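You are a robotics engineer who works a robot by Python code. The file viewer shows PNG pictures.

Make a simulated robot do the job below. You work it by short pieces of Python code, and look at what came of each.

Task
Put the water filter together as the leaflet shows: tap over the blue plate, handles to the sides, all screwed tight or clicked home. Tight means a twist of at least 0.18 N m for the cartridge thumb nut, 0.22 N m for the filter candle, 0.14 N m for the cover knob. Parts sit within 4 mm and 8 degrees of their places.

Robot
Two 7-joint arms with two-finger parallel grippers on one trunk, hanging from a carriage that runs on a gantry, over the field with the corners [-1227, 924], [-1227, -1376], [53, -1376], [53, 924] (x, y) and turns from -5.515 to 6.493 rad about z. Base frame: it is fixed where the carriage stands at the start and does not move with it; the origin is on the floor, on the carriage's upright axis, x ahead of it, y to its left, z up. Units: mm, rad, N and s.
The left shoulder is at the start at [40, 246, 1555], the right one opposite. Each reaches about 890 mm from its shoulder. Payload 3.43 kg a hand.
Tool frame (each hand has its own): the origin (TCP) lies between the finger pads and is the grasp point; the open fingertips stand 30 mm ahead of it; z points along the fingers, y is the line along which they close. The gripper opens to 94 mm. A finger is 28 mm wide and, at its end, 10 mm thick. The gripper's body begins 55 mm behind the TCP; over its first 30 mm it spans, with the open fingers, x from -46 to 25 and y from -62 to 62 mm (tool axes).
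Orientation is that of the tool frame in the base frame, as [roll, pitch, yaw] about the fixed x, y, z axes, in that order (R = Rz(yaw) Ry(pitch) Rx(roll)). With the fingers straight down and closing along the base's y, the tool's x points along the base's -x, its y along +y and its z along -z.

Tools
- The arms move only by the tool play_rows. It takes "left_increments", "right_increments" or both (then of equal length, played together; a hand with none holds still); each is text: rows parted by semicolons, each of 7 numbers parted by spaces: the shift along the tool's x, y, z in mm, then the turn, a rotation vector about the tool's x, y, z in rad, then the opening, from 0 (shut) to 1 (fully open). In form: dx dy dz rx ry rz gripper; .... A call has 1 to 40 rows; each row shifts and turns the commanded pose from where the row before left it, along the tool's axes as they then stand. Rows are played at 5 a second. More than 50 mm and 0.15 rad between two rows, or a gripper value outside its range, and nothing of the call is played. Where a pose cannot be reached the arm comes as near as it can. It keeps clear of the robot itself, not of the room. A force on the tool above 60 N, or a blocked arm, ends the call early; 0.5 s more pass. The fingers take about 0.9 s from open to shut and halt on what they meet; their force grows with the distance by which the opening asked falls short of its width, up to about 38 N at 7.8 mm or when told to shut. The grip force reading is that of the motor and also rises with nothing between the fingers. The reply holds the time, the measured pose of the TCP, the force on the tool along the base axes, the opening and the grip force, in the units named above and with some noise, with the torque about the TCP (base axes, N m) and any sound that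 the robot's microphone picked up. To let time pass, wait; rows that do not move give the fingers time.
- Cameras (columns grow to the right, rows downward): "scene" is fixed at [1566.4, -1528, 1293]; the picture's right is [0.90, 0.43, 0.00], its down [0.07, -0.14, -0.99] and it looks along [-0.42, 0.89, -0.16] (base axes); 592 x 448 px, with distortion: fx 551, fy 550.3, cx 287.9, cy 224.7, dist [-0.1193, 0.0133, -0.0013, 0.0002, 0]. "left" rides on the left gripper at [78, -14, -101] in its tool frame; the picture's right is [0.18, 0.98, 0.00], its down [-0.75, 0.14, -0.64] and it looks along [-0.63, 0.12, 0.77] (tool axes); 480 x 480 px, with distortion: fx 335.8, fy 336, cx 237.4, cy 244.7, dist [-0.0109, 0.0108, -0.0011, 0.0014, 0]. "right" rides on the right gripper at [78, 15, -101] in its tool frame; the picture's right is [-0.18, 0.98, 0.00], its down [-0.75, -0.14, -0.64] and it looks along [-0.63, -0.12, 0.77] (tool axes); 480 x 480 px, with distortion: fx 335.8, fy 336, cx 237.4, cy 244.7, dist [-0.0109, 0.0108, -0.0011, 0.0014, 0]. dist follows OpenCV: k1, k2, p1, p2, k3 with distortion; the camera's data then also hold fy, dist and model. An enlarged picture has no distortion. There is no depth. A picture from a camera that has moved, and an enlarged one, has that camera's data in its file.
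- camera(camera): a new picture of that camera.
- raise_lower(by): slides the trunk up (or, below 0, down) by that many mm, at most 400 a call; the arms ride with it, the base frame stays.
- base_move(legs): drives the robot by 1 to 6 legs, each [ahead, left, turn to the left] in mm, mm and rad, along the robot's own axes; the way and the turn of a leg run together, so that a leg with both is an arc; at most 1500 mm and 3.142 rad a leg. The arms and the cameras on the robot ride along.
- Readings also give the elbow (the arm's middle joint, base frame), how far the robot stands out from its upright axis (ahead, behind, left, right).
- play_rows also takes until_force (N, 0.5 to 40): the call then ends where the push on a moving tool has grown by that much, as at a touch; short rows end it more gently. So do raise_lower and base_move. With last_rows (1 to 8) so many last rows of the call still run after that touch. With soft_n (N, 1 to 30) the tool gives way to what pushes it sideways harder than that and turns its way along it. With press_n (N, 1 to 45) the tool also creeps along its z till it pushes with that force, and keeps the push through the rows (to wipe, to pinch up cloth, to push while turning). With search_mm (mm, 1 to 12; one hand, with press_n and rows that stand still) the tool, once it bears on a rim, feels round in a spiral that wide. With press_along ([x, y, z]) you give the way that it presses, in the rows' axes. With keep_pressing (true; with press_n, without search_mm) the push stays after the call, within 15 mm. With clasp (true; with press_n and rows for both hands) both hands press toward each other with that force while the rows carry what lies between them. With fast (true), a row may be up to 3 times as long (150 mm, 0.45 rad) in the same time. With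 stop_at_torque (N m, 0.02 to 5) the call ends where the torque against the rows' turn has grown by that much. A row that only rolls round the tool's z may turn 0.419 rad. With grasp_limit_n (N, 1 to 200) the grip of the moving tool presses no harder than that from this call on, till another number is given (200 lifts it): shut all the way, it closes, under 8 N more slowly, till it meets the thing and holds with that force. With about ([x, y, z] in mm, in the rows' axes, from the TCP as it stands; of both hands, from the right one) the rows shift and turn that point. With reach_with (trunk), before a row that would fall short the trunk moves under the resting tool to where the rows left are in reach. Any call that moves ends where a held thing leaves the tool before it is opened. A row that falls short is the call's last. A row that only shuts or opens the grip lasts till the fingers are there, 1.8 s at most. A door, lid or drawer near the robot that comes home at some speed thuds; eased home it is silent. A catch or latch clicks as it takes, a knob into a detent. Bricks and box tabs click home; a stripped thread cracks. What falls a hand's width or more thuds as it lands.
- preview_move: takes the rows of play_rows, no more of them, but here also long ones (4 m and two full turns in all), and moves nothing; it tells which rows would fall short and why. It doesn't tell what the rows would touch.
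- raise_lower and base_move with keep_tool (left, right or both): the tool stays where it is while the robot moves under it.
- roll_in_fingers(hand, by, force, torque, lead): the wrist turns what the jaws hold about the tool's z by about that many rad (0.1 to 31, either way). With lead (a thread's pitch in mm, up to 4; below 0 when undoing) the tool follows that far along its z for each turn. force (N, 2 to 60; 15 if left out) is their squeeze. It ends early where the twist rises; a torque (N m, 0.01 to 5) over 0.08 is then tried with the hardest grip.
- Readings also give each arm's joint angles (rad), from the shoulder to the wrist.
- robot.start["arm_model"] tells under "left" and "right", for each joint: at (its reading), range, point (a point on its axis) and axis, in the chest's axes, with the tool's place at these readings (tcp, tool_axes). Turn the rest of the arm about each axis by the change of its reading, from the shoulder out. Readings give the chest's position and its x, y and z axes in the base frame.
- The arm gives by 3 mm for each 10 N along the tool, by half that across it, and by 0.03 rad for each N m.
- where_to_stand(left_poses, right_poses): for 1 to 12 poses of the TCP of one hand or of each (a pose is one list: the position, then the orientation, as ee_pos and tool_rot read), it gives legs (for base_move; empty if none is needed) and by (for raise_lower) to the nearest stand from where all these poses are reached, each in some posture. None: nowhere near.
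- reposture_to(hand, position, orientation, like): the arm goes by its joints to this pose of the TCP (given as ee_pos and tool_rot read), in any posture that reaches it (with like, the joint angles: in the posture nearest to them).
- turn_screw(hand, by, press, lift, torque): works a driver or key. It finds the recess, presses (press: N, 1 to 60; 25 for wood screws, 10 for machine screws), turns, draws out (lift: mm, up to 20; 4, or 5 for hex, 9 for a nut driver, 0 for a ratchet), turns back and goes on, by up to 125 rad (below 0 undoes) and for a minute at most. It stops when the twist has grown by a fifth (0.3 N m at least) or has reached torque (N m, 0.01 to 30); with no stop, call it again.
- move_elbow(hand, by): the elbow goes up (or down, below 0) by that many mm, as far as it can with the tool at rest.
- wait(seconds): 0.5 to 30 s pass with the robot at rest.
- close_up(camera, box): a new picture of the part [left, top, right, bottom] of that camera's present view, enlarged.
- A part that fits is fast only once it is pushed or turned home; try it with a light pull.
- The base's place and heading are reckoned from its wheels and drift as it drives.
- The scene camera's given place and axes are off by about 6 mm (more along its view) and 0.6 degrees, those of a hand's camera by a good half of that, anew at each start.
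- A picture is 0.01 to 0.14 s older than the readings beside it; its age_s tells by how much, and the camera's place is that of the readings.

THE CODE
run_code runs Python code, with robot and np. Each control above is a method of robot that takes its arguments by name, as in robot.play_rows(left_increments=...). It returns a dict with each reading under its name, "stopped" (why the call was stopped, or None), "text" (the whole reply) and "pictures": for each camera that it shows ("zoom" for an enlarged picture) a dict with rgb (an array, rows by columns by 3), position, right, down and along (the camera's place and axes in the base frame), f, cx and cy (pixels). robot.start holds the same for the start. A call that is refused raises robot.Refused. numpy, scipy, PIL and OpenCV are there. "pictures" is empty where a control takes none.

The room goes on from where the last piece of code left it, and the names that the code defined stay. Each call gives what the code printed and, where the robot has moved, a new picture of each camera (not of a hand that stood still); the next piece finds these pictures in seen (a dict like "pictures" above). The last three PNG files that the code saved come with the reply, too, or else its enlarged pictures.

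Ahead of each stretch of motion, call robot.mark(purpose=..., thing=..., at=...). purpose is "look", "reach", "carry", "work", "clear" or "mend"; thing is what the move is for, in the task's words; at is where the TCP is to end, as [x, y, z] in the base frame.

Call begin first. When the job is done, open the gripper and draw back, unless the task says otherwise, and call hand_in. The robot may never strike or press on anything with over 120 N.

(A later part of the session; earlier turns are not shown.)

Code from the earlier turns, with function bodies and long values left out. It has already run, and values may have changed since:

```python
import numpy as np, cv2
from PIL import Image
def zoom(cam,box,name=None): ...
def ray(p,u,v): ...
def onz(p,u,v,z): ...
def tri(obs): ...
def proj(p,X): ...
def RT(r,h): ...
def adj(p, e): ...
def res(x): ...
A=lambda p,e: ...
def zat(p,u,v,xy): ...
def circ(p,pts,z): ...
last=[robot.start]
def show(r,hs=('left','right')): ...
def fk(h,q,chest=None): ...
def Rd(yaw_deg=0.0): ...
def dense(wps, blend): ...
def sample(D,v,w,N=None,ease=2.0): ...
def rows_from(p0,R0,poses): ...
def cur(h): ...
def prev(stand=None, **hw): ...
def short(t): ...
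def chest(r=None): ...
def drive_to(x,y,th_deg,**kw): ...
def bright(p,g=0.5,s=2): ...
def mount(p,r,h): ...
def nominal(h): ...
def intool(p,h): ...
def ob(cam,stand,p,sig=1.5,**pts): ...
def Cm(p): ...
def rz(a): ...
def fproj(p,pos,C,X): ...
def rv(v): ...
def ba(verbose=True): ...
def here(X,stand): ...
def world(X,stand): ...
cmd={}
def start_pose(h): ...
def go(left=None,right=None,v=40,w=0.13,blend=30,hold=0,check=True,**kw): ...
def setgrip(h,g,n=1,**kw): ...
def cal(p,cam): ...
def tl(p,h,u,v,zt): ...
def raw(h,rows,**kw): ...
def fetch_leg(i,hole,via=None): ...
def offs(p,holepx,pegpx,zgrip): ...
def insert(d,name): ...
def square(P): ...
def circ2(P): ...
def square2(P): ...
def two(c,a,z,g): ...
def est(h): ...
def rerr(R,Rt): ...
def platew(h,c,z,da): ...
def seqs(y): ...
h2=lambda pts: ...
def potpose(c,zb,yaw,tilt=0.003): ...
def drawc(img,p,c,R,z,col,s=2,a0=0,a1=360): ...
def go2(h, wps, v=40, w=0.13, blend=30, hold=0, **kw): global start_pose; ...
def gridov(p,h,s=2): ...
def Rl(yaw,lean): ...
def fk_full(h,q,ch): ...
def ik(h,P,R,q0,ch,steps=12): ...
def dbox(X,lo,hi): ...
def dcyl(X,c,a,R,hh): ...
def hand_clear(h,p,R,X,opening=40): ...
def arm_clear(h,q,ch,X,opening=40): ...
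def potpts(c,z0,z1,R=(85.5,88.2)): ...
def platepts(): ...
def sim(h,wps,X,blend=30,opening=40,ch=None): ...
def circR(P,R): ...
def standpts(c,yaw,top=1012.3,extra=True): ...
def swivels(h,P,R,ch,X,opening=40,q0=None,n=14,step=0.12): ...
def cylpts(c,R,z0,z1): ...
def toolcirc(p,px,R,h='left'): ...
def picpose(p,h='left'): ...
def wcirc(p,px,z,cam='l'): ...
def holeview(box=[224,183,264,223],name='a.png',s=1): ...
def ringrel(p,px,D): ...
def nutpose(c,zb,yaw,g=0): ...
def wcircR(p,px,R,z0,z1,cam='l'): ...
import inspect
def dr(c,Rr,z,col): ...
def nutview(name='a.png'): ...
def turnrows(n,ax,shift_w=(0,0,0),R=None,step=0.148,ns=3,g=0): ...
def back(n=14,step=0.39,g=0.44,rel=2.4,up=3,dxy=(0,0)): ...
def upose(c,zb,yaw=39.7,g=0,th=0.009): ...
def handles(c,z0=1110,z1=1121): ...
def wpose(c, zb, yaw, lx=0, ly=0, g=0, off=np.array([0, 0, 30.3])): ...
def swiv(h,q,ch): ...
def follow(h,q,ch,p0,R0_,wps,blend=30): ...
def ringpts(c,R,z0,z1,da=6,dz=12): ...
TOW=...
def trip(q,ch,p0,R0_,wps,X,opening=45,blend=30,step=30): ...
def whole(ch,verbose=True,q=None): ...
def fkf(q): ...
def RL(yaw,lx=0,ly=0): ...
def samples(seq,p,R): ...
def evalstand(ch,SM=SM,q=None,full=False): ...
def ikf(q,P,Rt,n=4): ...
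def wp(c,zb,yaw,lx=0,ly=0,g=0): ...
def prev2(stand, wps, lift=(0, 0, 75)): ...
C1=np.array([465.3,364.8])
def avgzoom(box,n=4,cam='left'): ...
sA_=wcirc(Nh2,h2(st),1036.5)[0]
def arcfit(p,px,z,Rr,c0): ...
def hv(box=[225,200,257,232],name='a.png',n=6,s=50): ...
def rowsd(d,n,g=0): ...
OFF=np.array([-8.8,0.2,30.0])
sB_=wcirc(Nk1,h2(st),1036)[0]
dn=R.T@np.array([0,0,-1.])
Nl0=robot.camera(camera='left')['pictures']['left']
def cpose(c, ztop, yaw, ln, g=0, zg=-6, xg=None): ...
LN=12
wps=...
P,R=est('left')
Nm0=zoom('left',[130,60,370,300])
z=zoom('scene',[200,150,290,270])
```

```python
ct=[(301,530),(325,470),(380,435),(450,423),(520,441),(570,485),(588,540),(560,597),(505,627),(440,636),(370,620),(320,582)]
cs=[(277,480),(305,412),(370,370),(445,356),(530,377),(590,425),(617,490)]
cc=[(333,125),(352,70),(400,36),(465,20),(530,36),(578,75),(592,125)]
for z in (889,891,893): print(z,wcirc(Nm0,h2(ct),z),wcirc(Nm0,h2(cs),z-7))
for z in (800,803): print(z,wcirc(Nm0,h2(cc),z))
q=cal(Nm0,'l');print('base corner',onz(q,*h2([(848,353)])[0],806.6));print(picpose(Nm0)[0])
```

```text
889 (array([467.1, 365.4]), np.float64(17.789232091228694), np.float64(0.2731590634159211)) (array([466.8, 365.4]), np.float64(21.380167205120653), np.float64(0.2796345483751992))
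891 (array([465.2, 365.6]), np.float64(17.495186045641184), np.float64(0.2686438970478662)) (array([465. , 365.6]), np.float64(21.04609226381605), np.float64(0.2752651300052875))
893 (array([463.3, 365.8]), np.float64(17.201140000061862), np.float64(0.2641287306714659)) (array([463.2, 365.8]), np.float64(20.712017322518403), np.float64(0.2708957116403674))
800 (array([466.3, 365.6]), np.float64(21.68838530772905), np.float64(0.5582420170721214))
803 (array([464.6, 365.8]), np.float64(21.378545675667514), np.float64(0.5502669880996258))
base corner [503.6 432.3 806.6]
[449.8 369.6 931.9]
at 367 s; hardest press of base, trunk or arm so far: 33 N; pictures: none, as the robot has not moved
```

```python
C1=np.array([465.3,365.5]);cmd['left']=est('left')
wps=[cpose(C1+[-3,0.8],912,345,LN,0.6),cpose(C1,891,345,LN,0.56)]
r=go2('left',wps,v=12,blend=10)
P,R=est('left');print(P,wps[-1][0],rerr(R,wps[-1][1]))
print(arm_clear('left',last[0]['left_joint angles'],chest(),TOW,53))
Nm1=zoom('left',[120,80,360,320]);Image.fromarray(np.array(bright(Nm1,0.6,2))).save('a.png')
```

```text
rows 7
t 369.3 stopped: None
left pos [468.5, 364.7, 883.8] rot [-3.137, 0.207, 2.889] F [0.5, -0.3, -0.9] T [-0.02, 0.03, -0.02] open 52.7 grip 0.1
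   q [0.536, 1.25, -1.92, 1.325, -0.08, -0.202, 2.531] elbow [389.7, 431.9, 1425.9]
  | left joints allow a turn about the tool's z of: [5.76, -0.524]
  | hardest press of base, trunk or arm so far: 33 N
[467.9 364.6 883.7] [462.1 366.4 884.2] [-0.0031, 0.0029, 0.008]
{'fore': 51.0, 'elbow': 248.2, 'j5': 16.6, 'j6': 21.0, 'body': 19.7, 'cam': 139.8, 'fing': 10.0}
at 369 s; hardest press of base, trunk or arm so far: 33 N; pictures: scene, left, a.png
```

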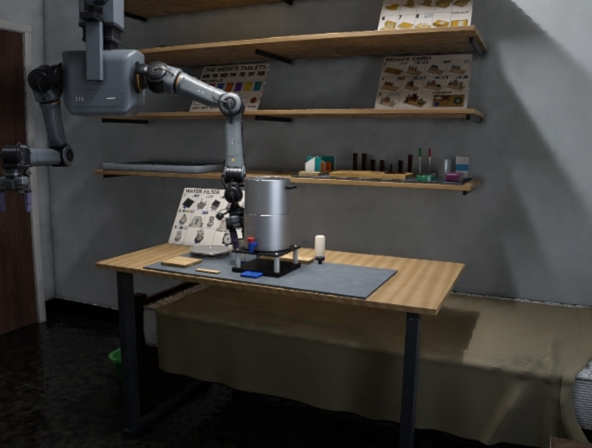

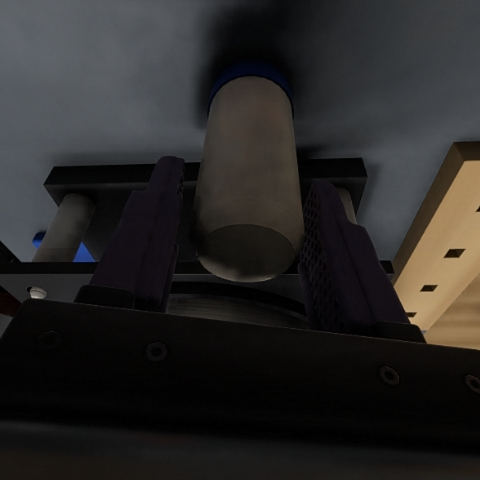

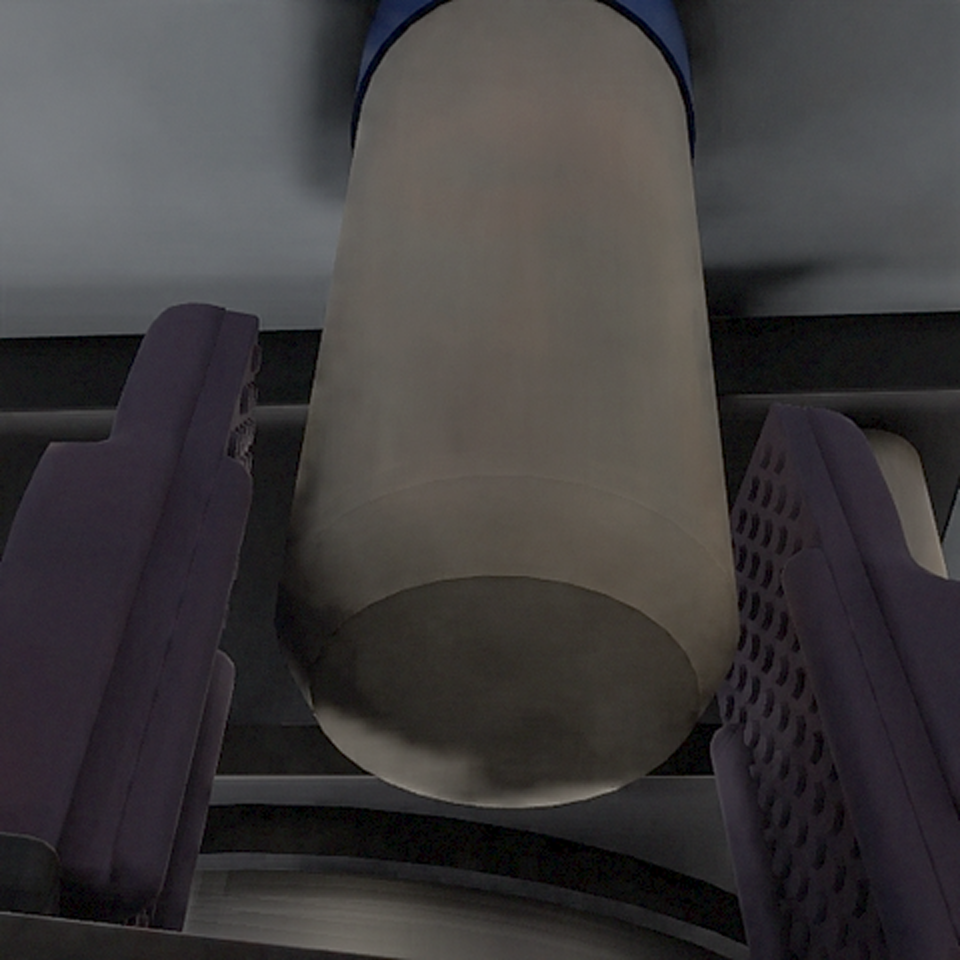

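```python
ct=[(311,690),(340,627),(410,588),(500,575),(590,592),(665,635),(698,700),(675,755),(600,795),(510,808),(410,793),(340,750)]
print([wcirc(Nm1,h2(ct),z) for z in (890,891,892)])
Pp,Rp=picpose(Nm1);c_=wcirc(Nm1,h2(ct),891)[0]
for z in (891,884,870,855): print(z,Rp.T@(np.r_[c_,z]-Pp))
```

```text
[(array([468.5, 365. ]), np.float64(17.666201709557008), np.float64(0.2685234379407291)), (array([467.1, 365.1]), np.float64(17.422886271318994), np.float64(0.2648250822303524)), (array([465.8, 365.2]), np.float64(17.179570833082437), np.float64(0.2611267265193291))]
891 [-1.3  0.4 -7.3]
884 [ 0.1  0.5 -0.4]
870 [ 3.   0.5 13.3]
855 [ 6.1  0.5 28. ]
at 369 s; hardest press of base, trunk or arm so far: 33 N; pictures: none, as the robot has not moved
```

```python
r=setgrip('left',0,grasp_limit_n=32)
EC=est('left');print(EC[0])
Nm2=avgzoom([130,40,370,300],3);Image.fromarray(np.array(bright(Nm2,0.55,2))).save('a.png')
```

```text
t 370.4 stopped: None
left pos [468.6, 364.7, 883.7] rot [-3.137, 0.207, 2.887] F [0.8, 0.4, 0.8] T [0.0, 0.01, -0.01] open 42.4 grip 30.2
   q [0.536, 1.25, -1.92, 1.325, -0.08, -0.202, 2.531] elbow [389.7, 431.9, 1425.9]
  | left joints allow a turn about the tool's z of: [5.76, -0.524]
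  | hardest press of base, trunk or arm so far: 33 N
[468.  364.6 883.7]
at 370 s; hardest press of base, trunk or arm so far: 33 N; pictures: scene, left, a.png
```

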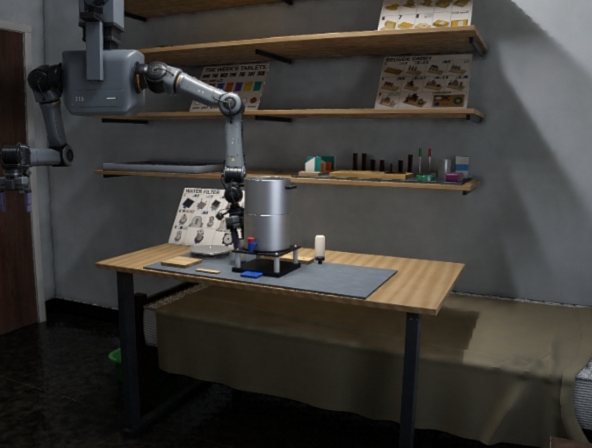

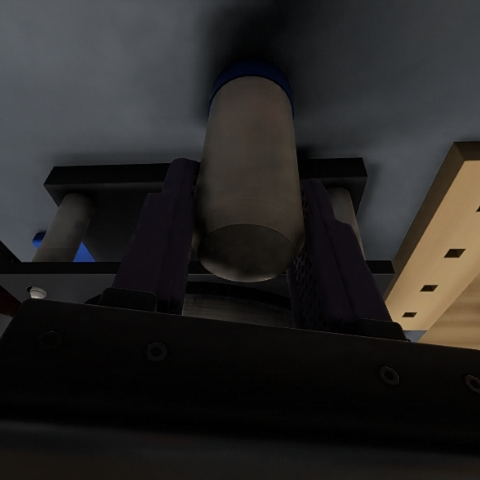

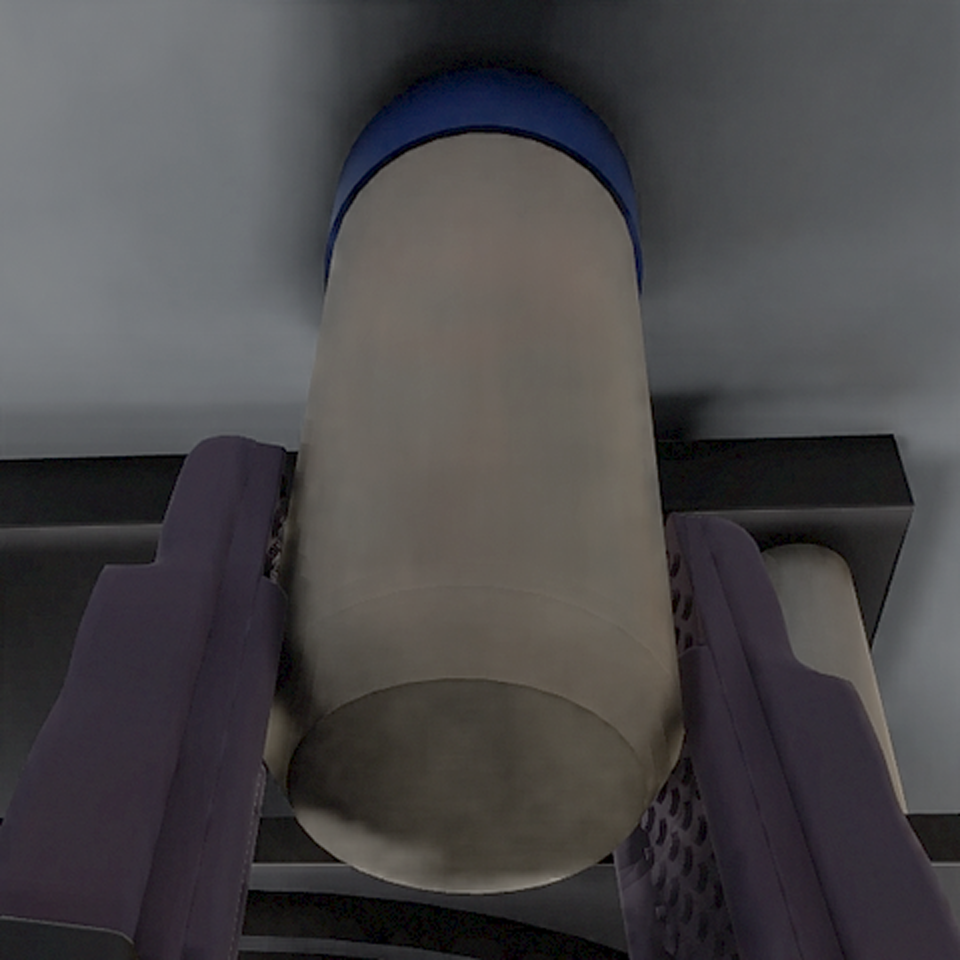

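```python
ct=[(287,785),(315,727),(380,691),(465,678),(550,693),(620,735),(650,795),(628,843),(560,882),(475,894),(385,880),(315,840)]
cb=[(345,165),(380,110),(430,78),(490,67),(550,82),(598,117),(628,165)]
cc=[(326,270),(340,212),(400,150),(485,126),(570,152),(622,205),(642,280)]
t_=wcirc(Nm2,h2(ct),891);b_=wcirc(Nm2,h2(cb),788.8);print(t_,b_,wcirc(Nm2,h2(cc),802))
print(wcircR(Nm2,h2(cb),22,760,820),wcircR(Nm2,h2(cc),22,760,830))
Pp,Rp=picpose(Nm2)
CT=Rp.T@(np.r_[t_[0],891]-Pp);CAX=Rp.T@np.array([0,0,-1.]);CB=CT+CAX*102.2;print(CT,CAX,CB,Rp.T@(np.r_[b_[0],788.8]-Pp))
def align(ax):
    v=np.cross(ax,[0,0,1.]);return rv(v/max(np.linalg.norm(v),1e-9)*np.arccos(np.clip(ax[2],-1,1)))
CL=align(CAX);print(CL@CAX)
def kp(c,zb,yaw,g=0):
    R=Rd(yaw)@CL;return (np.array([c[0],c[1],zb])-R@CB,R,g)
print(kp(C1,788.8,345)[0],rerr(kp(C1,788.8,345)[1],Rp))
sA_=np.array([563.3,332.0])
wps=[kp(C1+[-12,3],803,345),kp(C1+[-32,8],860,340),kp(C1+[-32,8],1090,290),kp(C1+[-20,4],1172,260),kp(sA_+[4,0],1172,240),kp(sA_+[2,0],1075,240)]
print(sim('left',wps,TOW,opening=43,blend=20));print(prev(None,left=wps+[kp(sA_,1023,240),kp(sA_,1023,160),kp(sA_,1023,90)]))
```

```text
(array([467.2, 365.4]), np.float64(17.5199831986015), np.float64(0.26058797181921634)) (array([463.9, 365.2]), np.float64(21.765894471122138), np.float64(0.0995003637134495)) (array([466.1, 365.1]), np.float64(22.20580310007173), np.float64(0.18377847817004422))
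(array([464.9, 365.1, 786.9]), np.float64(0.100570551074874)) (array([465.2, 365.1, 803.5]), np.float64(0.1820752215760919))
[-1.2  0.7 -7.3] [0.2 0.  1. ] [19.9  1.  92.7] [22.9  0.1 92.1]
[-0. -0.  1.]
[465.4 364.7 883.6] [-0.0, -0.0, -0.0078]
{'fore': (54.2, [464.0, 366.0, 888.0]), 'elbow': (252.6, [464.0, 366.0, 888.0]), 'j5': (20.9, [464.0, 366.0, 888.0]), 'j6': (21.0, [464.0, 366.0, 888.0]), 'body': (22.1, [464.0, 366.0, 888.0]), 'cam': (97.2, [564.0, 332.0, 1170.0]), 'fing': (7.9, [564.0, 332.0, 1170.0])}
every row is in reach
at 370 s; hardest press of base, trunk or arm so far: 33 N; pictures: scene
```

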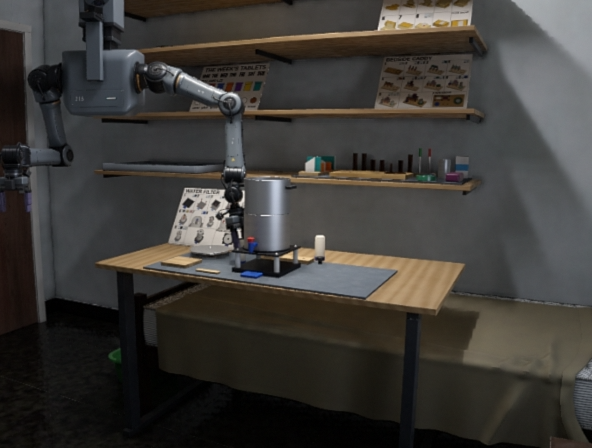

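```python
CB=Rp.T@(np.array([465.0,365.15,787.0])-Pp);CT=CB-CAX*105.2;print(CB,CT)
UC=np.array([603.6,332.0]);UPP=potpts(UC,1017,1143.5,R=(85.3,88.2))
for yaw in range(270,40,-20):
    P_,R_,_=kp(sA_,1026,yaw);print(yaw,{k:round(float(v),1) for k,v in hand_clear('left',P_,R_,UPP,42.4).items()},round(float(hand_clear('left',P_,R_,UPP,49)['fing']),1))
P_=np.array([*sA_,1122.]);print([round(float(hand_clear('left',P_,Rd(y),UPP,o)['fing']),1) for y in (90,110,130) for o in (42.4,49)])
```

```text
[22.3  0.3 94. ] [ 0.6 -0.  -8.9]
270 {'body': 27.9, 'cam': 55.7, 'fing': 6.6} 3.5
250 {'body': 27.9, 'cam': 51.0, 'fing': 5.0} 2.3
230 {'body': 28.6, 'cam': 49.8, 'fing': 5.7} 3.1
210 {'body': 32.9, 'cam': 51.0, 'fing': 8.1} 5.9
190 {'body': 38.8, 'cam': 53.0, 'fing': 12.2} 10.4
170 {'body': 38.4, 'cam': 53.6, 'fing': 12.3} 10.5
150 {'body': 32.4, 'cam': 51.4, 'fing': 8.2} 5.9
130 {'body': 28.3, 'cam': 49.8, 'fing': 5.7} 3.1
110 {'body': 27.7, 'cam': 50.4, 'fing': 5.0} 2.3
90 {'body': 27.7, 'cam': 52.4, 'fing': 6.5} 3.4
70 {'body': 27.7, 'cam': 57.1, 'fing': 4.8} 2.1
50 {'body': 27.7, 'cam': 63.3, 'fing': 5.5} 3.0
[7.1, 3.8, 5.8, 2.7, 6.9, 4.1]
at 370 s; hardest press of base, trunk or arm so far: 33 N; pictures: none, as the robot has not moved
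```

```python
wps=[kp(C1+[-10,3],800,345),kp(C1+[-32,8],860,338),kp(C1+[-34,8],1080,275),kp(C1+[-22,4],1172,240),kp(sA_+[4,0],1172,205),kp(sA_+[2,0],1108,200)]
print(sim('left',wps,TOW,opening=43,blend=20));print(prev(None,left=wps+[kp(sA_,1023,200),kp(sA_,1023,130),kp(sA_,1023,55)]))
# clearance of the candle itself
S_=sample(dense([(*est('left'),0)]+wps,20),10,0.05);print(min(dcyl(TOW,p+R@(CB-CAX*52.6),R@CAX,22,52.6).min() for p,R,g in S_))
```

```text
{'fore': (54.1, [465.0, 366.0, 888.0]), 'elbow': (253.0, [465.0, 366.0, 888.0]), 'j5': (21.1, [465.0, 366.0, 888.0]), 'j6': (20.4, [465.0, 366.0, 888.0]), 'body': (21.7, [465.0, 366.0, 888.0]), 'cam': (132.6, [563.0, 331.0, 1205.0]), 'fing': (12.6, [465.0, 366.0, 888.0])}
every row is in reach
17.89536932240425
at 370 s; hardest press of base, trunk or arm so far: 33 N; pictures: scene
```

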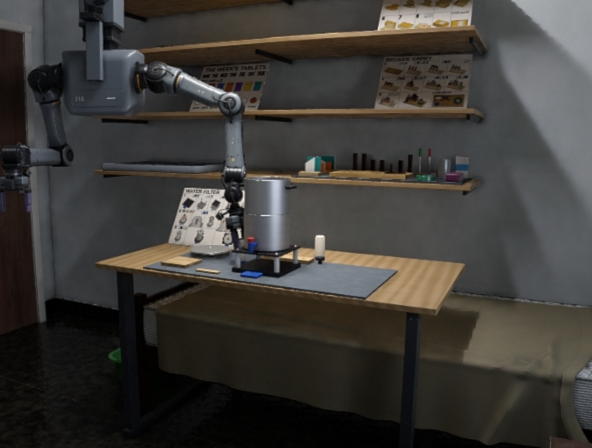

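```python
robot.mark(purpose='carry',thing='filter candle',at=list(map(float,kp(sA_,1026,200)[0])))
cmd['left']=est('left')
r=go2('left',[kp(C1+[-10,3],800,345),kp(C1+[-34,8],875,338)],v=25,blend=10)
r=go2('left',wps[2:],v=35,w=0.13,blend=20,hold=1)
P,R=est('left');print(P+R@CB,R@CAX)
Nn0=avgzoom([130,40,370,300],3);Image.fromarray(np.array(bright(Nn0,0.7,2))).save('a.png')
Nn1=zoom('left',[190,0,310,120]);Image.fromarray(np.array(bright(Nn1,0.7,2))).save('b.png')
```

```text
rows 6
t 371.9 stopped: None
left pos [431.7, 376.0, 974.2] rot [-3.14, 0.212, 2.759] F [0.4, -0.1, -1.7] T [0.01, -0.02, 0.01] open 42.4 grip 30.1
   q [0.578, 1.545, -1.883, 1.738, -0.113, -0.328, 2.32] elbow [390.7, 483.7, 1511.9]
  | left joints allow a turn about the tool's z of: [5.236, -0.698]
  | hardest press of base, trunk or arm so far: 33 N
rows 23
t 376.7 stopped: None
left pos [560.8, 332.5, 1205.1] rot [3.14, 0.205, 0.346] F [-0.3, 0.1, -1.7] T [0.0, -0.04, -0.01] open 42.4 grip 30.5
   q [-0.138, 1.927, -0.693, 1.511, -0.771, 0.602, -0.115] elbow [389.9, 455.1, 1641.1]
  | left joints allow a turn about the tool's z of: [3.84, -3.316]
  | hardest press of base, trunk or arm so far: 33 N
[ 563.4  332.2 1108.6] [ 0. -0. -1.]
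at 377 s; hardest press of base, trunk or arm so far: 33 N; pictures: scene, left, a.png, b.png
```

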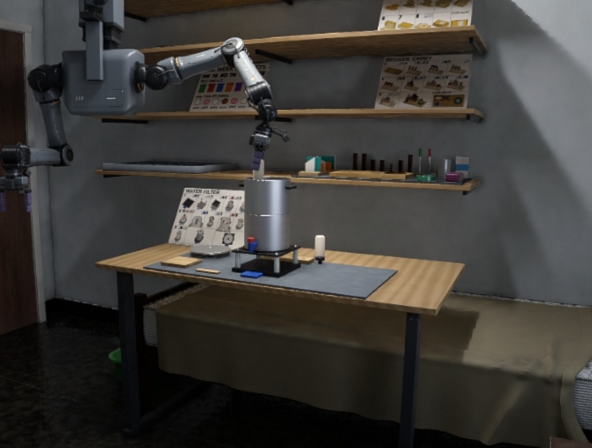

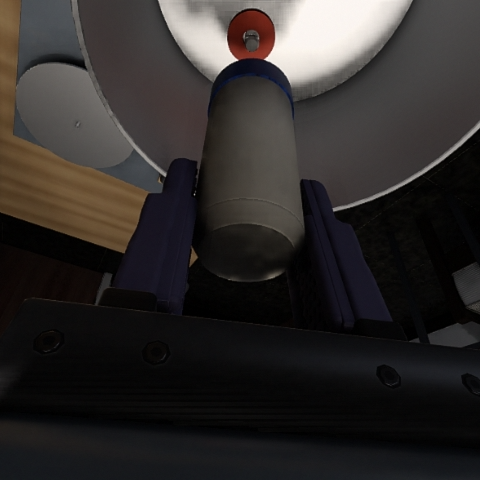

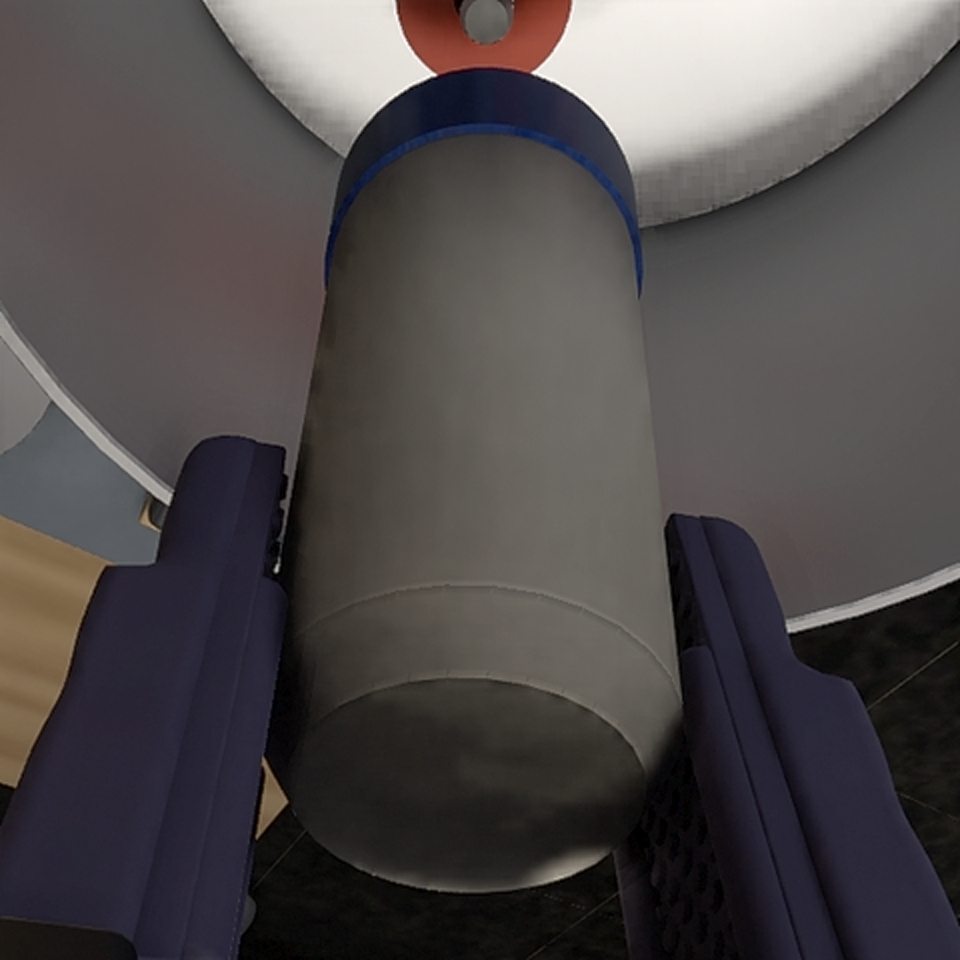

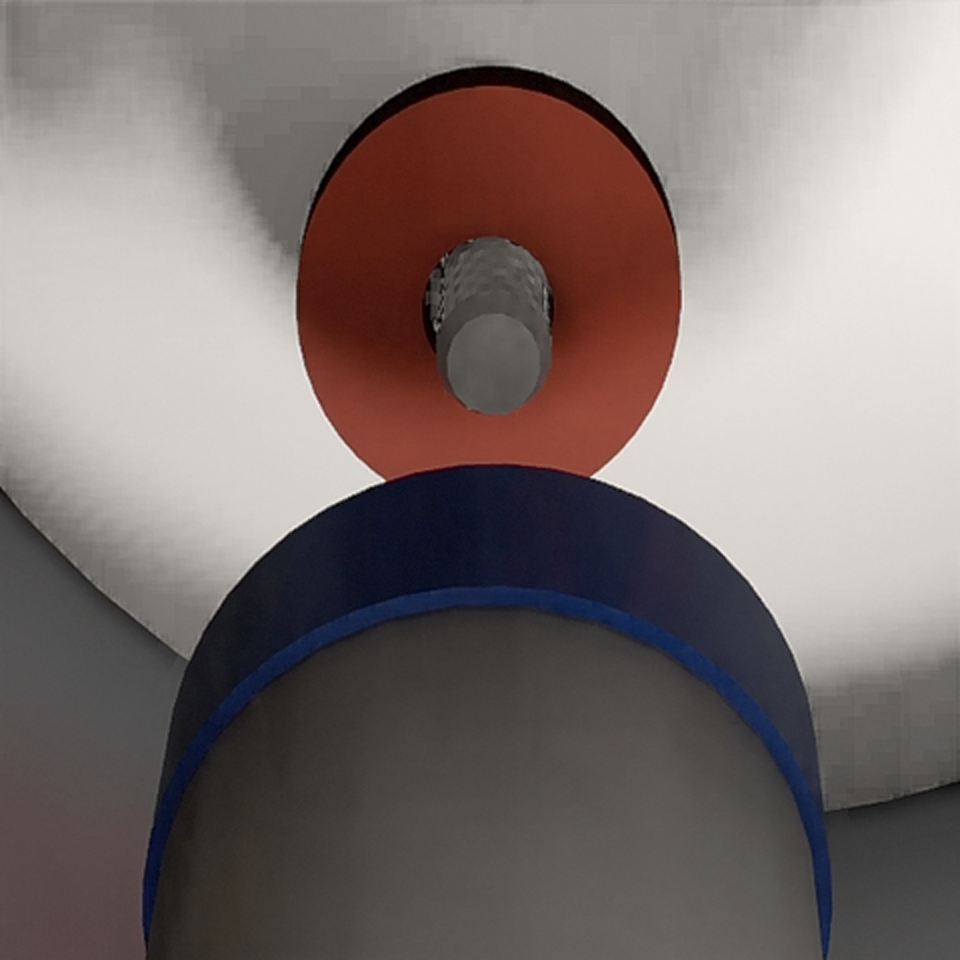

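```python
Pp,Rp=picpose(Nn1);print('candle',Pp+Rp@CB,(Rp@CAX).round(4).tolist())
st=[(448,363),(494,313),(540,363),(494,414)]
wo=[(297,300),(320,195),(390,113),(490,85),(590,113),(658,190),(681,295),(660,400),(600,472),(378,475),(320,405)]
cb=[(190,655),(235,585),(320,512),(400,476),(495,464),(590,478),(680,522),(760,595),(800,670)]
cc=[(146,870),(180,768),(260,665),(370,603),(490,586),(610,604),(720,665),(800,770),(828,880)]
print('stud',wcirc(Nn1,h2(st),1036),'washer',wcircR(Nn1,h2(wo),17,1000,1050),wcirc(Nn1,h2(wo),1023))
zb=(Pp+Rp@CB)[2]
print('collar',wcirc(Nn1,h2(cb),zb),wcircR(Nn1,h2(cb),22,1080,1140),wcirc(Nn1,h2(cc),zb+16),wcircR(Nn1,h2(cc),22,1080,1160))
z=zoom('scene',[240,140,296,196]);Image.fromarray(np.array(bright(z,0.7,2))).save('a.png')
```

```text
candle [ 563.3  331.4 1108.6] [0.0017, -0.0038, -1.0]
stud (array([562.8, 331.9]), np.float64(3.9459826998531025), np.float64(0.025119481631851404)) washer (array([ 562.6,  332.5, 1024.9]), np.float64(0.19651774541235412)) (array([561.9, 332.2]), np.float64(17.127867191173383), np.float64(0.19799587320080647))
collar (array([563. , 331.3]), np.float64(22.392025057059993), np.float64(0.10082641971661133)) (array([ 564.5,  332.1, 1111.7]), np.float64(0.09906121613603602)) (array([563.4, 331.5]), np.float64(22.005572824695314), np.float64(0.11959735930102156)) (array([ 563.4,  331.5, 1124.7]), np.float64(0.1195670717463102))
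at 377 s; hardest press of base, trunk or arm so far: 33 N; pictures: a.png
```

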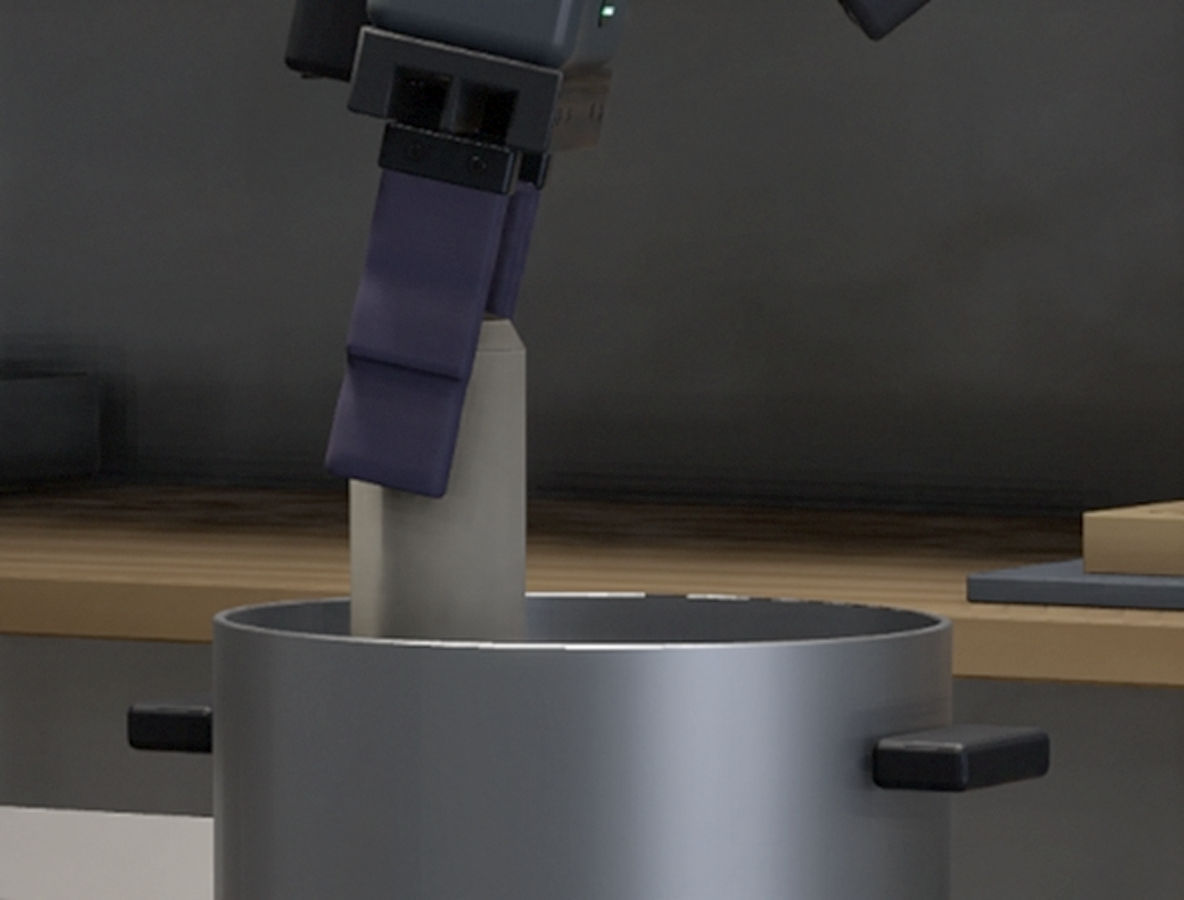

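```python
sA_=np.array([563.0,332.0]);cmd['left']=est('left')
r=go2('left',[kp(sA_,1043,200)],v=14,until_force=5)
P,R=est('left');print(P+R@CB,R@CAX)
Nn2=avgzoom([190,20,310,140]);Image.fromarray(np.array(bright(Nn2,0.6,2))).save('a.png')
Pp,Rp=picpose(Nn2);print('candle',Pp+Rp@CB,(Rp@CAX).round(4).tolist())
```

```text
rows 7
t 379.9 stopped: None
left pos [561.3, 331.2, 1139.7] rot [-3.135, 0.208, 0.35] F [-0.1, 0.6, -1.9] T [0.01, 0.02, 0.01] open 42.4 grip 30.2
   q [-0.361, 1.754, -0.454, 1.389, -0.831, 0.504, -0.194] elbow [402.8, 457.1, 1582.5]
  | left joints allow a turn about the tool's z of: [3.665, -3.316]
  | hardest press of base, trunk or arm so far: 33 N
[ 562.7  332.  1043.5] [-0.  0. -1.]
candle [ 562.   331.8 1043.9] [-0.0014, 0.0051, -1.0]
at 380 s; hardest press of base, trunk or arm so far: 33 N; pictures: scene, left, a.png
```

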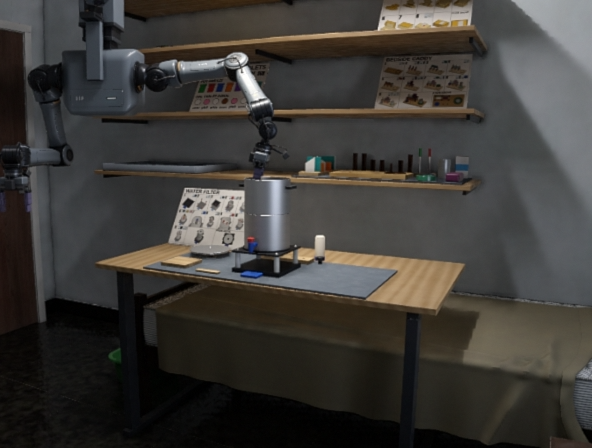

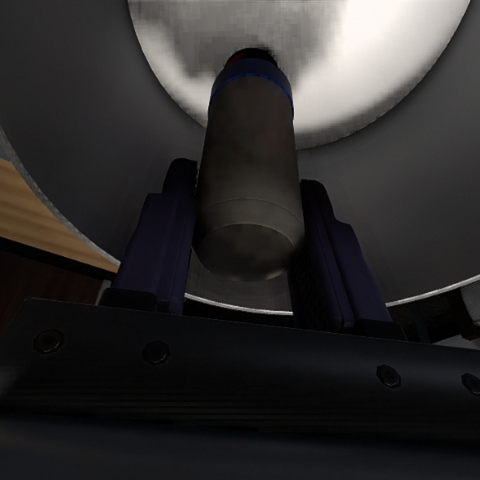

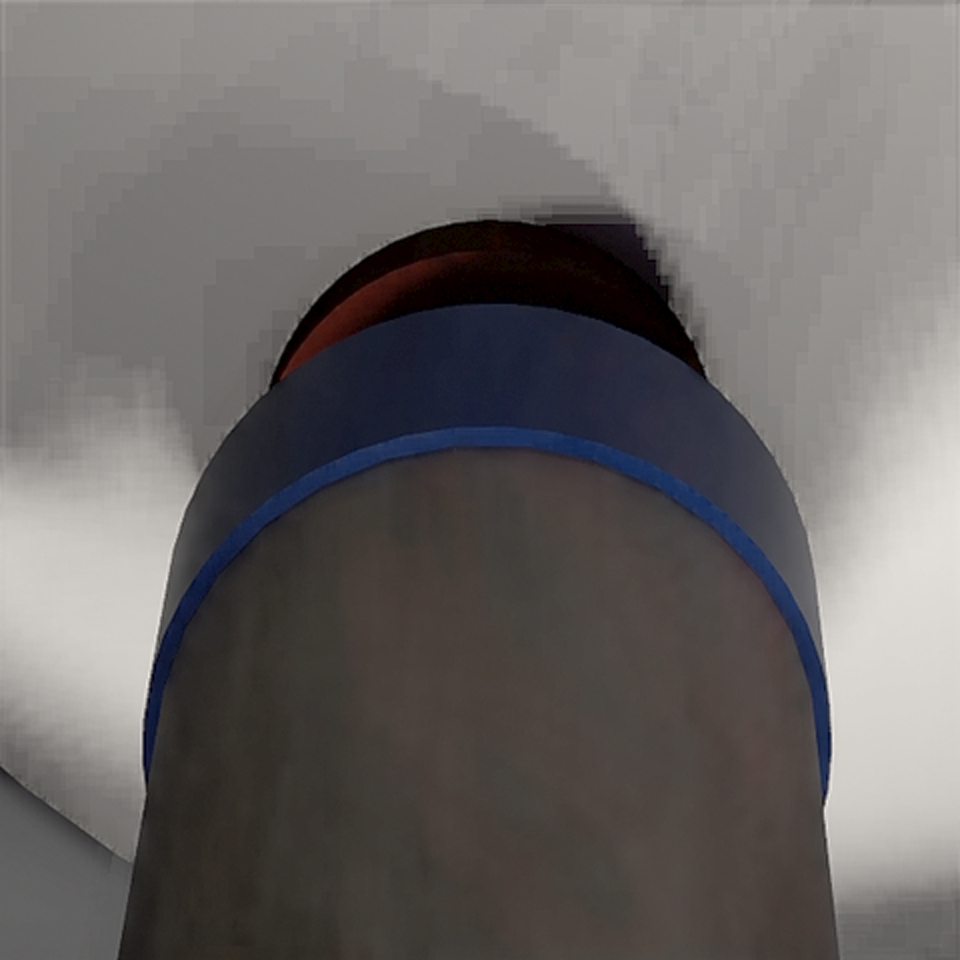

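```python
wb=[(272,385),(300,325),(350,268),(420,230),(490,219),(570,232),(640,274),(685,330),(705,375)]
wb0=[(310,210),(345,140),(410,85),(490,65),(570,84),(635,135),(672,205)]
print('now',arcfit(Nn2,h2(wb),1018.5,17,sA_),wcirc(Nn2,h2(wb),1018.5),'before',arcfit(Nn1,h2(wb0),1018.5,17,sA_),wcirc(Nn1,h2(wb0),1018.5))
cc2=[(u,v-160) for u,v in cc];print('collar',wcirc(Nn2,h2(cc2),(Pp+Rp@CB)[2]+16))
```

```text
now [561.8 332.4] (array([562.1, 332.5]), np.float64(16.76843349086651), np.float64(0.04527060352770462)) before [562.1 332.2] (array([562. , 332.2]), np.float64(17.13516236024545), np.float64(0.0892548354928202))
collar (array([562.2, 331.7]), np.float64(22.011621814631777), np.float64(0.12359463884062194))
at 380 s; hardest press of base, trunk or arm so far: 33 N; pictures: none, as the robot has not moved
```

```python
r=go2('left',[kp(sA_+[0.4,0.4],1038,200),kp(sA_+[0.4,0.4],1021,200)],v=1.8,blend=1,until_force=3)
P,R=est('left');print(P+R@CB,R@CAX)
Nn3=avgzoom([190,20,310,140]);Image.fromarray(np.array(bright(Nn3,0.6,2))).save('a.png')
Pp,Rp=picpose(Nn3);print('candle',Pp+Rp@CB,(Rp@CAX).round(4).tolist())
```

```text
rows 15
t 383.0 stopped: stopped in row 13 (left hand): the force on the tool changed by as much as was asked; the commanded pose now lies on the row's line, as far along as the tool got
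left pos [560.0, 330.1, 1122.6] rot [-3.136, 0.208, 0.35] F [0.4, 0.6, -1.3] T [-0.06, -0.04, 0.04] open 42.4 grip 30.2
   q [-0.475, 1.695, -0.307, 1.342, -0.873, 0.471, -0.241] elbow [402.9, 457.2, 1562.0]
  | left joints allow a turn about the tool's z of: [3.665, -3.316]
  | hardest press of base, trunk or arm so far: 33 N
  | stopped in row 13 (left hand): the force on the tool changed by as much as was asked; the commanded pose now lies on the row's line, as far along as the tool got
[ 562.2  331.4 1026.1] [-0.  0. -1.]
candle [ 562.2  331.7 1026.3] [-0.0008, 0.0019, -1.0]
at 383 s; hardest press of base, trunk or arm so far: 33 N; pictures: scene, left, a.png
```

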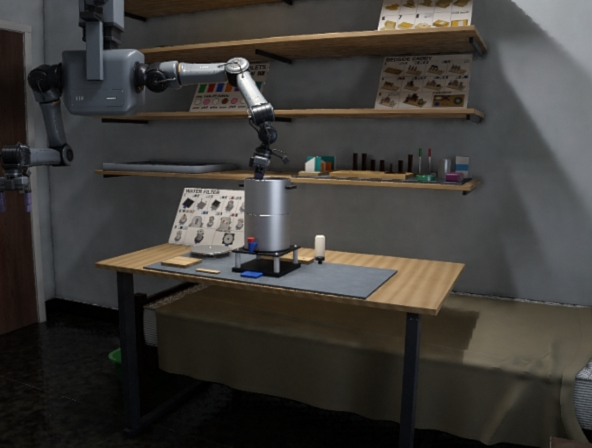

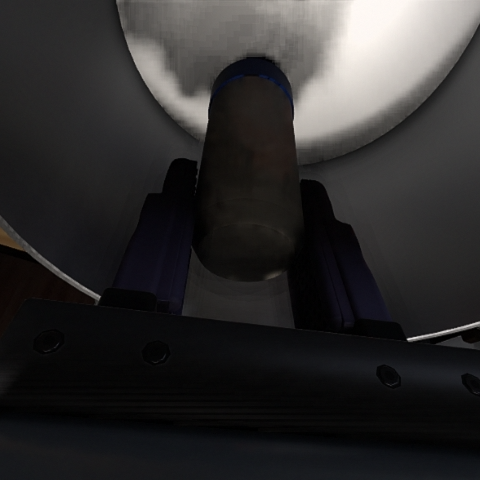

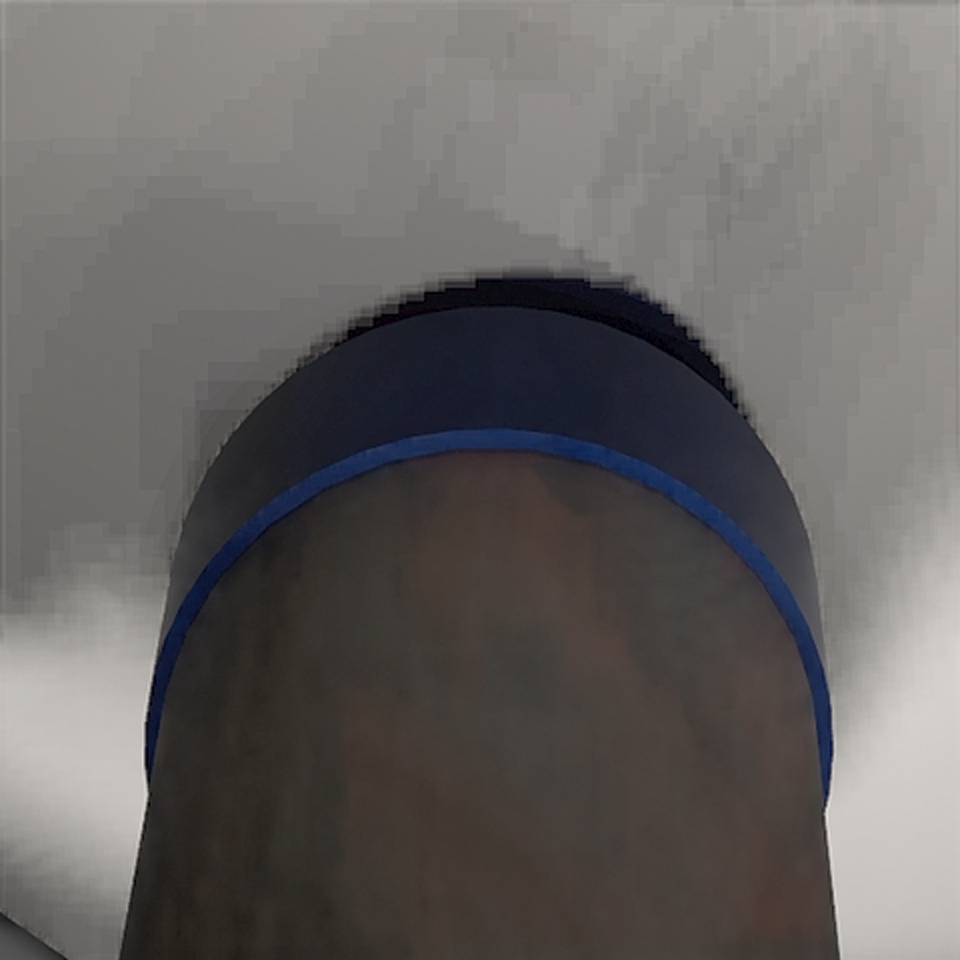

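```python
P,R=est('left');ax=R.T@np.array([0,0,-1.])
for yaw in (50,30,10,0):
    P_,R_,_=kp(sA_,1026,yaw);print(yaw,{k:round(float(v),1) for k,v in hand_clear('left',P_,R_,UPP,42.4).items()},round(float(hand_clear('left',P_,R_,UPP,49)['fing']),1),prev(None,left=[kp(sA_,1026,130),kp(sA_,1026,yaw)])[:60])
rows=turnrows(18,ax,(0.3,0.3,0),R,step=0.145)
robot.mark(purpose='work',thing='filter candle',at=list(map(float,kp(sA_,1025,50)[0])))
r=raw('left',rows,press_n=5,press_along=list(map(float,ax)),about=list(map(float,CB)),stop_at_torque=0.2)
P,R=est('left');print(P+R@CB,R@CAX)
z=zoom('scene',[240,140,296,196]);Image.fromarray(np.array(bright(z,0.7,2))).save('a.png')
```

```text
50 {'body': 27.7, 'cam': 63.4, 'fing': 5.2} 2.7 every row is in reach
30 {'body': 27.7, 'cam': 69.4, 'fing': 8.4} 5.9 every row is in reach
10 {'body': 27.7, 'cam': 73.9, 'fing': 13.8} 11.7 every row is in reach
0 {'body': 27.7, 'cam': 75.1, 'fing': 17.3} 15.5 every row is in reach
t 387.0 stopped: None
left pos [566.5, 333.6, 1122.5] rot [-3.137, 0.212, -2.259] F [1.7, 1.1, 4.8] T [0.01, 0.01, 0.07] open 42.4 grip 30.0
   q [-0.942, 2.251, -0.513, 1.66, -0.18, 0.169, -2.178] elbow [406.4, 304.6, 1645.4]
  | left joints allow a turn about the tool's z of: [1.047, -5.585]
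  | hardest press of base, trunk or arm so far: 33 N
[ 565.2  332.1 1026.4] [ 0.  0. -1.]
at 387 s; hardest press of base, trunk or arm so far: 33 N; pictures: scene, left, a.png
```

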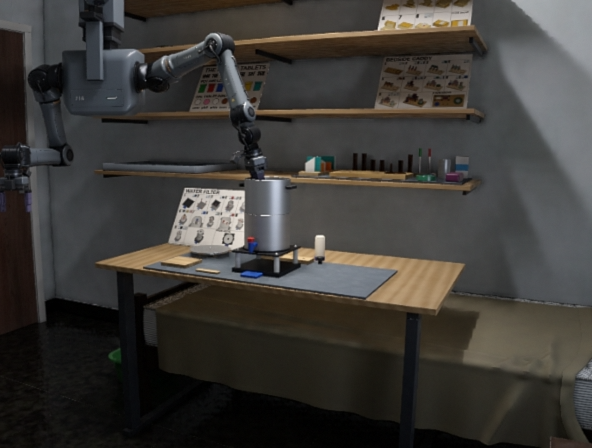

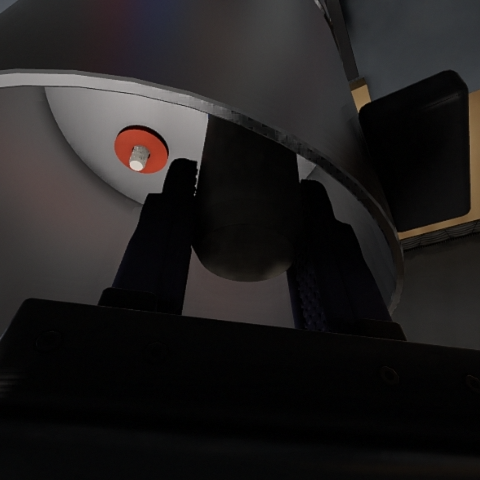

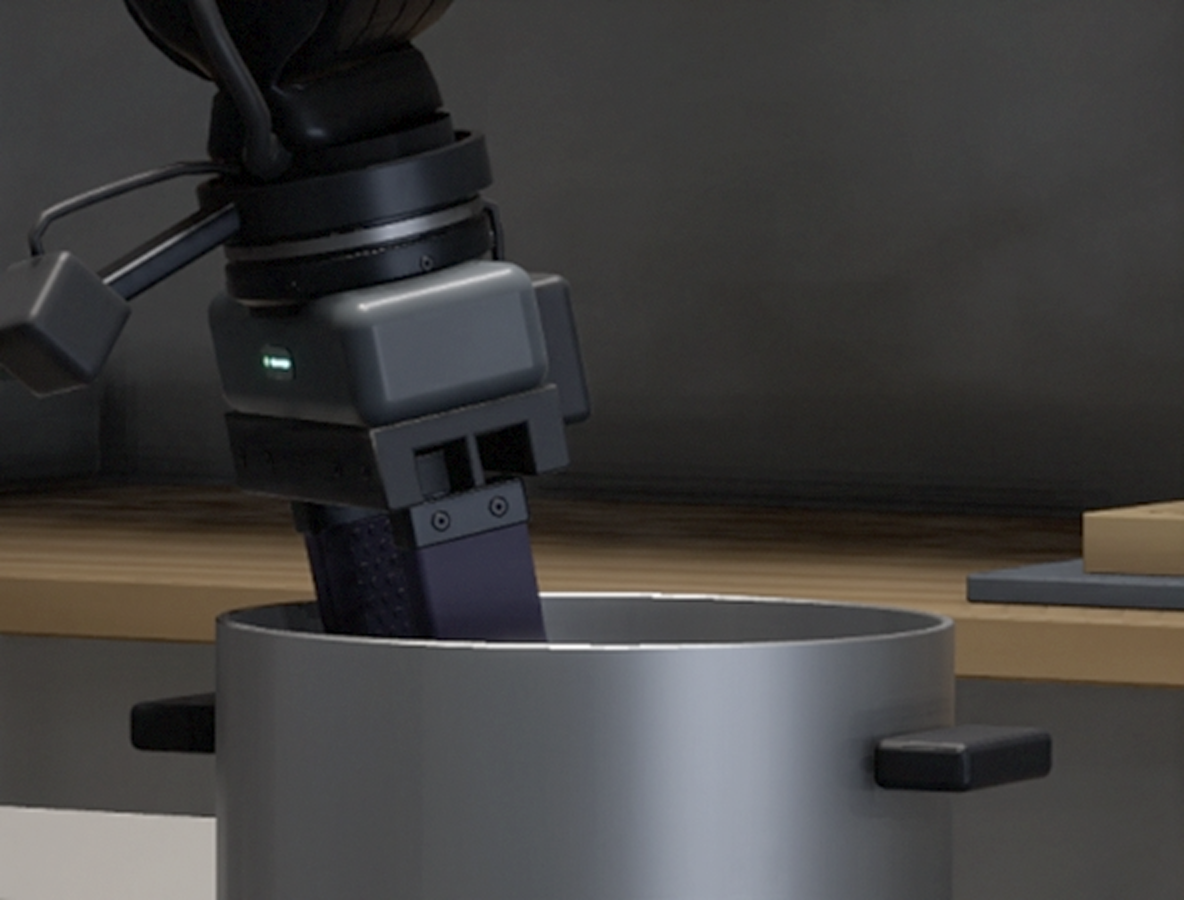

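```python
ax=R.T@np.array([0,0,-1.])
rows=turnrows(6,ax,(-1.2,0,0),R,step=0.14)
r=raw('left',rows,press_n=5,press_along=list(map(float,ax)),about=list(map(float,CB)),stop_at_torque=0.2)
P,R=est('left');print(P+R@CB,P+R@CT,(R@CAX).round(4).tolist())
yaw_now=np.degrees(np.arctan2(-R[0,1],R[1,1]));print(yaw_now)
No0=robot.camera(camera='left')['pictures']['left'];Image.fromarray(np.array(bright(No0,0.6,2))).save('a.png')
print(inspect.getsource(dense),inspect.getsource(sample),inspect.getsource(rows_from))
```

```text
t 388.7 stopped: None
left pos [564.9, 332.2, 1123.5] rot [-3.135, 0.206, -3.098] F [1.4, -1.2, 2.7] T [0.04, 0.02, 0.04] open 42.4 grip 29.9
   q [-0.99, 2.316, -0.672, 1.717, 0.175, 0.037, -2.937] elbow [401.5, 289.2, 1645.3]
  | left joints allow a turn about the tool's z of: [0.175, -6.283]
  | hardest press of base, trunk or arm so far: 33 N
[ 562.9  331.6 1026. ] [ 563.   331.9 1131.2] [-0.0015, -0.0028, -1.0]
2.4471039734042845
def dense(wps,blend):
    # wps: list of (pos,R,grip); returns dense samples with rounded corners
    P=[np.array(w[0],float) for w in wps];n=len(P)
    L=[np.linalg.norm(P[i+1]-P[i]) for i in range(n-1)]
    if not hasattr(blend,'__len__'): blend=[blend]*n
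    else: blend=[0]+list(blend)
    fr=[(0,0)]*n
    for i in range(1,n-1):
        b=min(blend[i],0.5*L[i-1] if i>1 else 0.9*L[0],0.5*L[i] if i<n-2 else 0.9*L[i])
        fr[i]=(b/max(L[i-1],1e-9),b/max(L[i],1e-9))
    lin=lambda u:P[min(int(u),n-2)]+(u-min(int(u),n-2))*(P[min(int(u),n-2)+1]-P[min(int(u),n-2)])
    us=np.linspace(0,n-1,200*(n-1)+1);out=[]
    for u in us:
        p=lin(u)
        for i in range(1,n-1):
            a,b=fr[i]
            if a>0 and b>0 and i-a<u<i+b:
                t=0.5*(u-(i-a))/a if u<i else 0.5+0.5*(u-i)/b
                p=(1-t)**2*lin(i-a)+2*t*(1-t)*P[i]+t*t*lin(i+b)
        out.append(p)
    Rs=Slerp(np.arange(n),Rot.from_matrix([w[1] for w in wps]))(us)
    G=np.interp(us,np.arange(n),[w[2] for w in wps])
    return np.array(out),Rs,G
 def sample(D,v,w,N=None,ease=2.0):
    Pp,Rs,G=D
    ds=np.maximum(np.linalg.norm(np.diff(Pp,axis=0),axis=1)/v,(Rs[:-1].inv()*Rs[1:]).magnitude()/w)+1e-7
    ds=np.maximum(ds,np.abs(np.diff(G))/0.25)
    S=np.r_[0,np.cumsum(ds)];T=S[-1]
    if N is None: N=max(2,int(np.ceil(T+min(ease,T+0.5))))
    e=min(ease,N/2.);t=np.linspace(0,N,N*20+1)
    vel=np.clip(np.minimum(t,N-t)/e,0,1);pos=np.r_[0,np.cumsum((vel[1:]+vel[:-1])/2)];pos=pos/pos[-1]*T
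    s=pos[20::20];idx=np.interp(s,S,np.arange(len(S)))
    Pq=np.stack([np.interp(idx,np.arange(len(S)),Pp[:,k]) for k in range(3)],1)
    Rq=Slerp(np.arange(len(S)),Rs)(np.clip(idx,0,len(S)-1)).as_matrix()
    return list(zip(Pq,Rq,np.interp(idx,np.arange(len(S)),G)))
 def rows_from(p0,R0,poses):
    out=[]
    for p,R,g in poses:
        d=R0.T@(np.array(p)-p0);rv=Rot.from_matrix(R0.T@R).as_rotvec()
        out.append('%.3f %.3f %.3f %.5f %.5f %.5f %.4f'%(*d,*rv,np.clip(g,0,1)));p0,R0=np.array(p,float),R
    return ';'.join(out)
at 389 s; hardest press of base, trunk or arm so far: 33 N; pictures: scene, left, a.png
```

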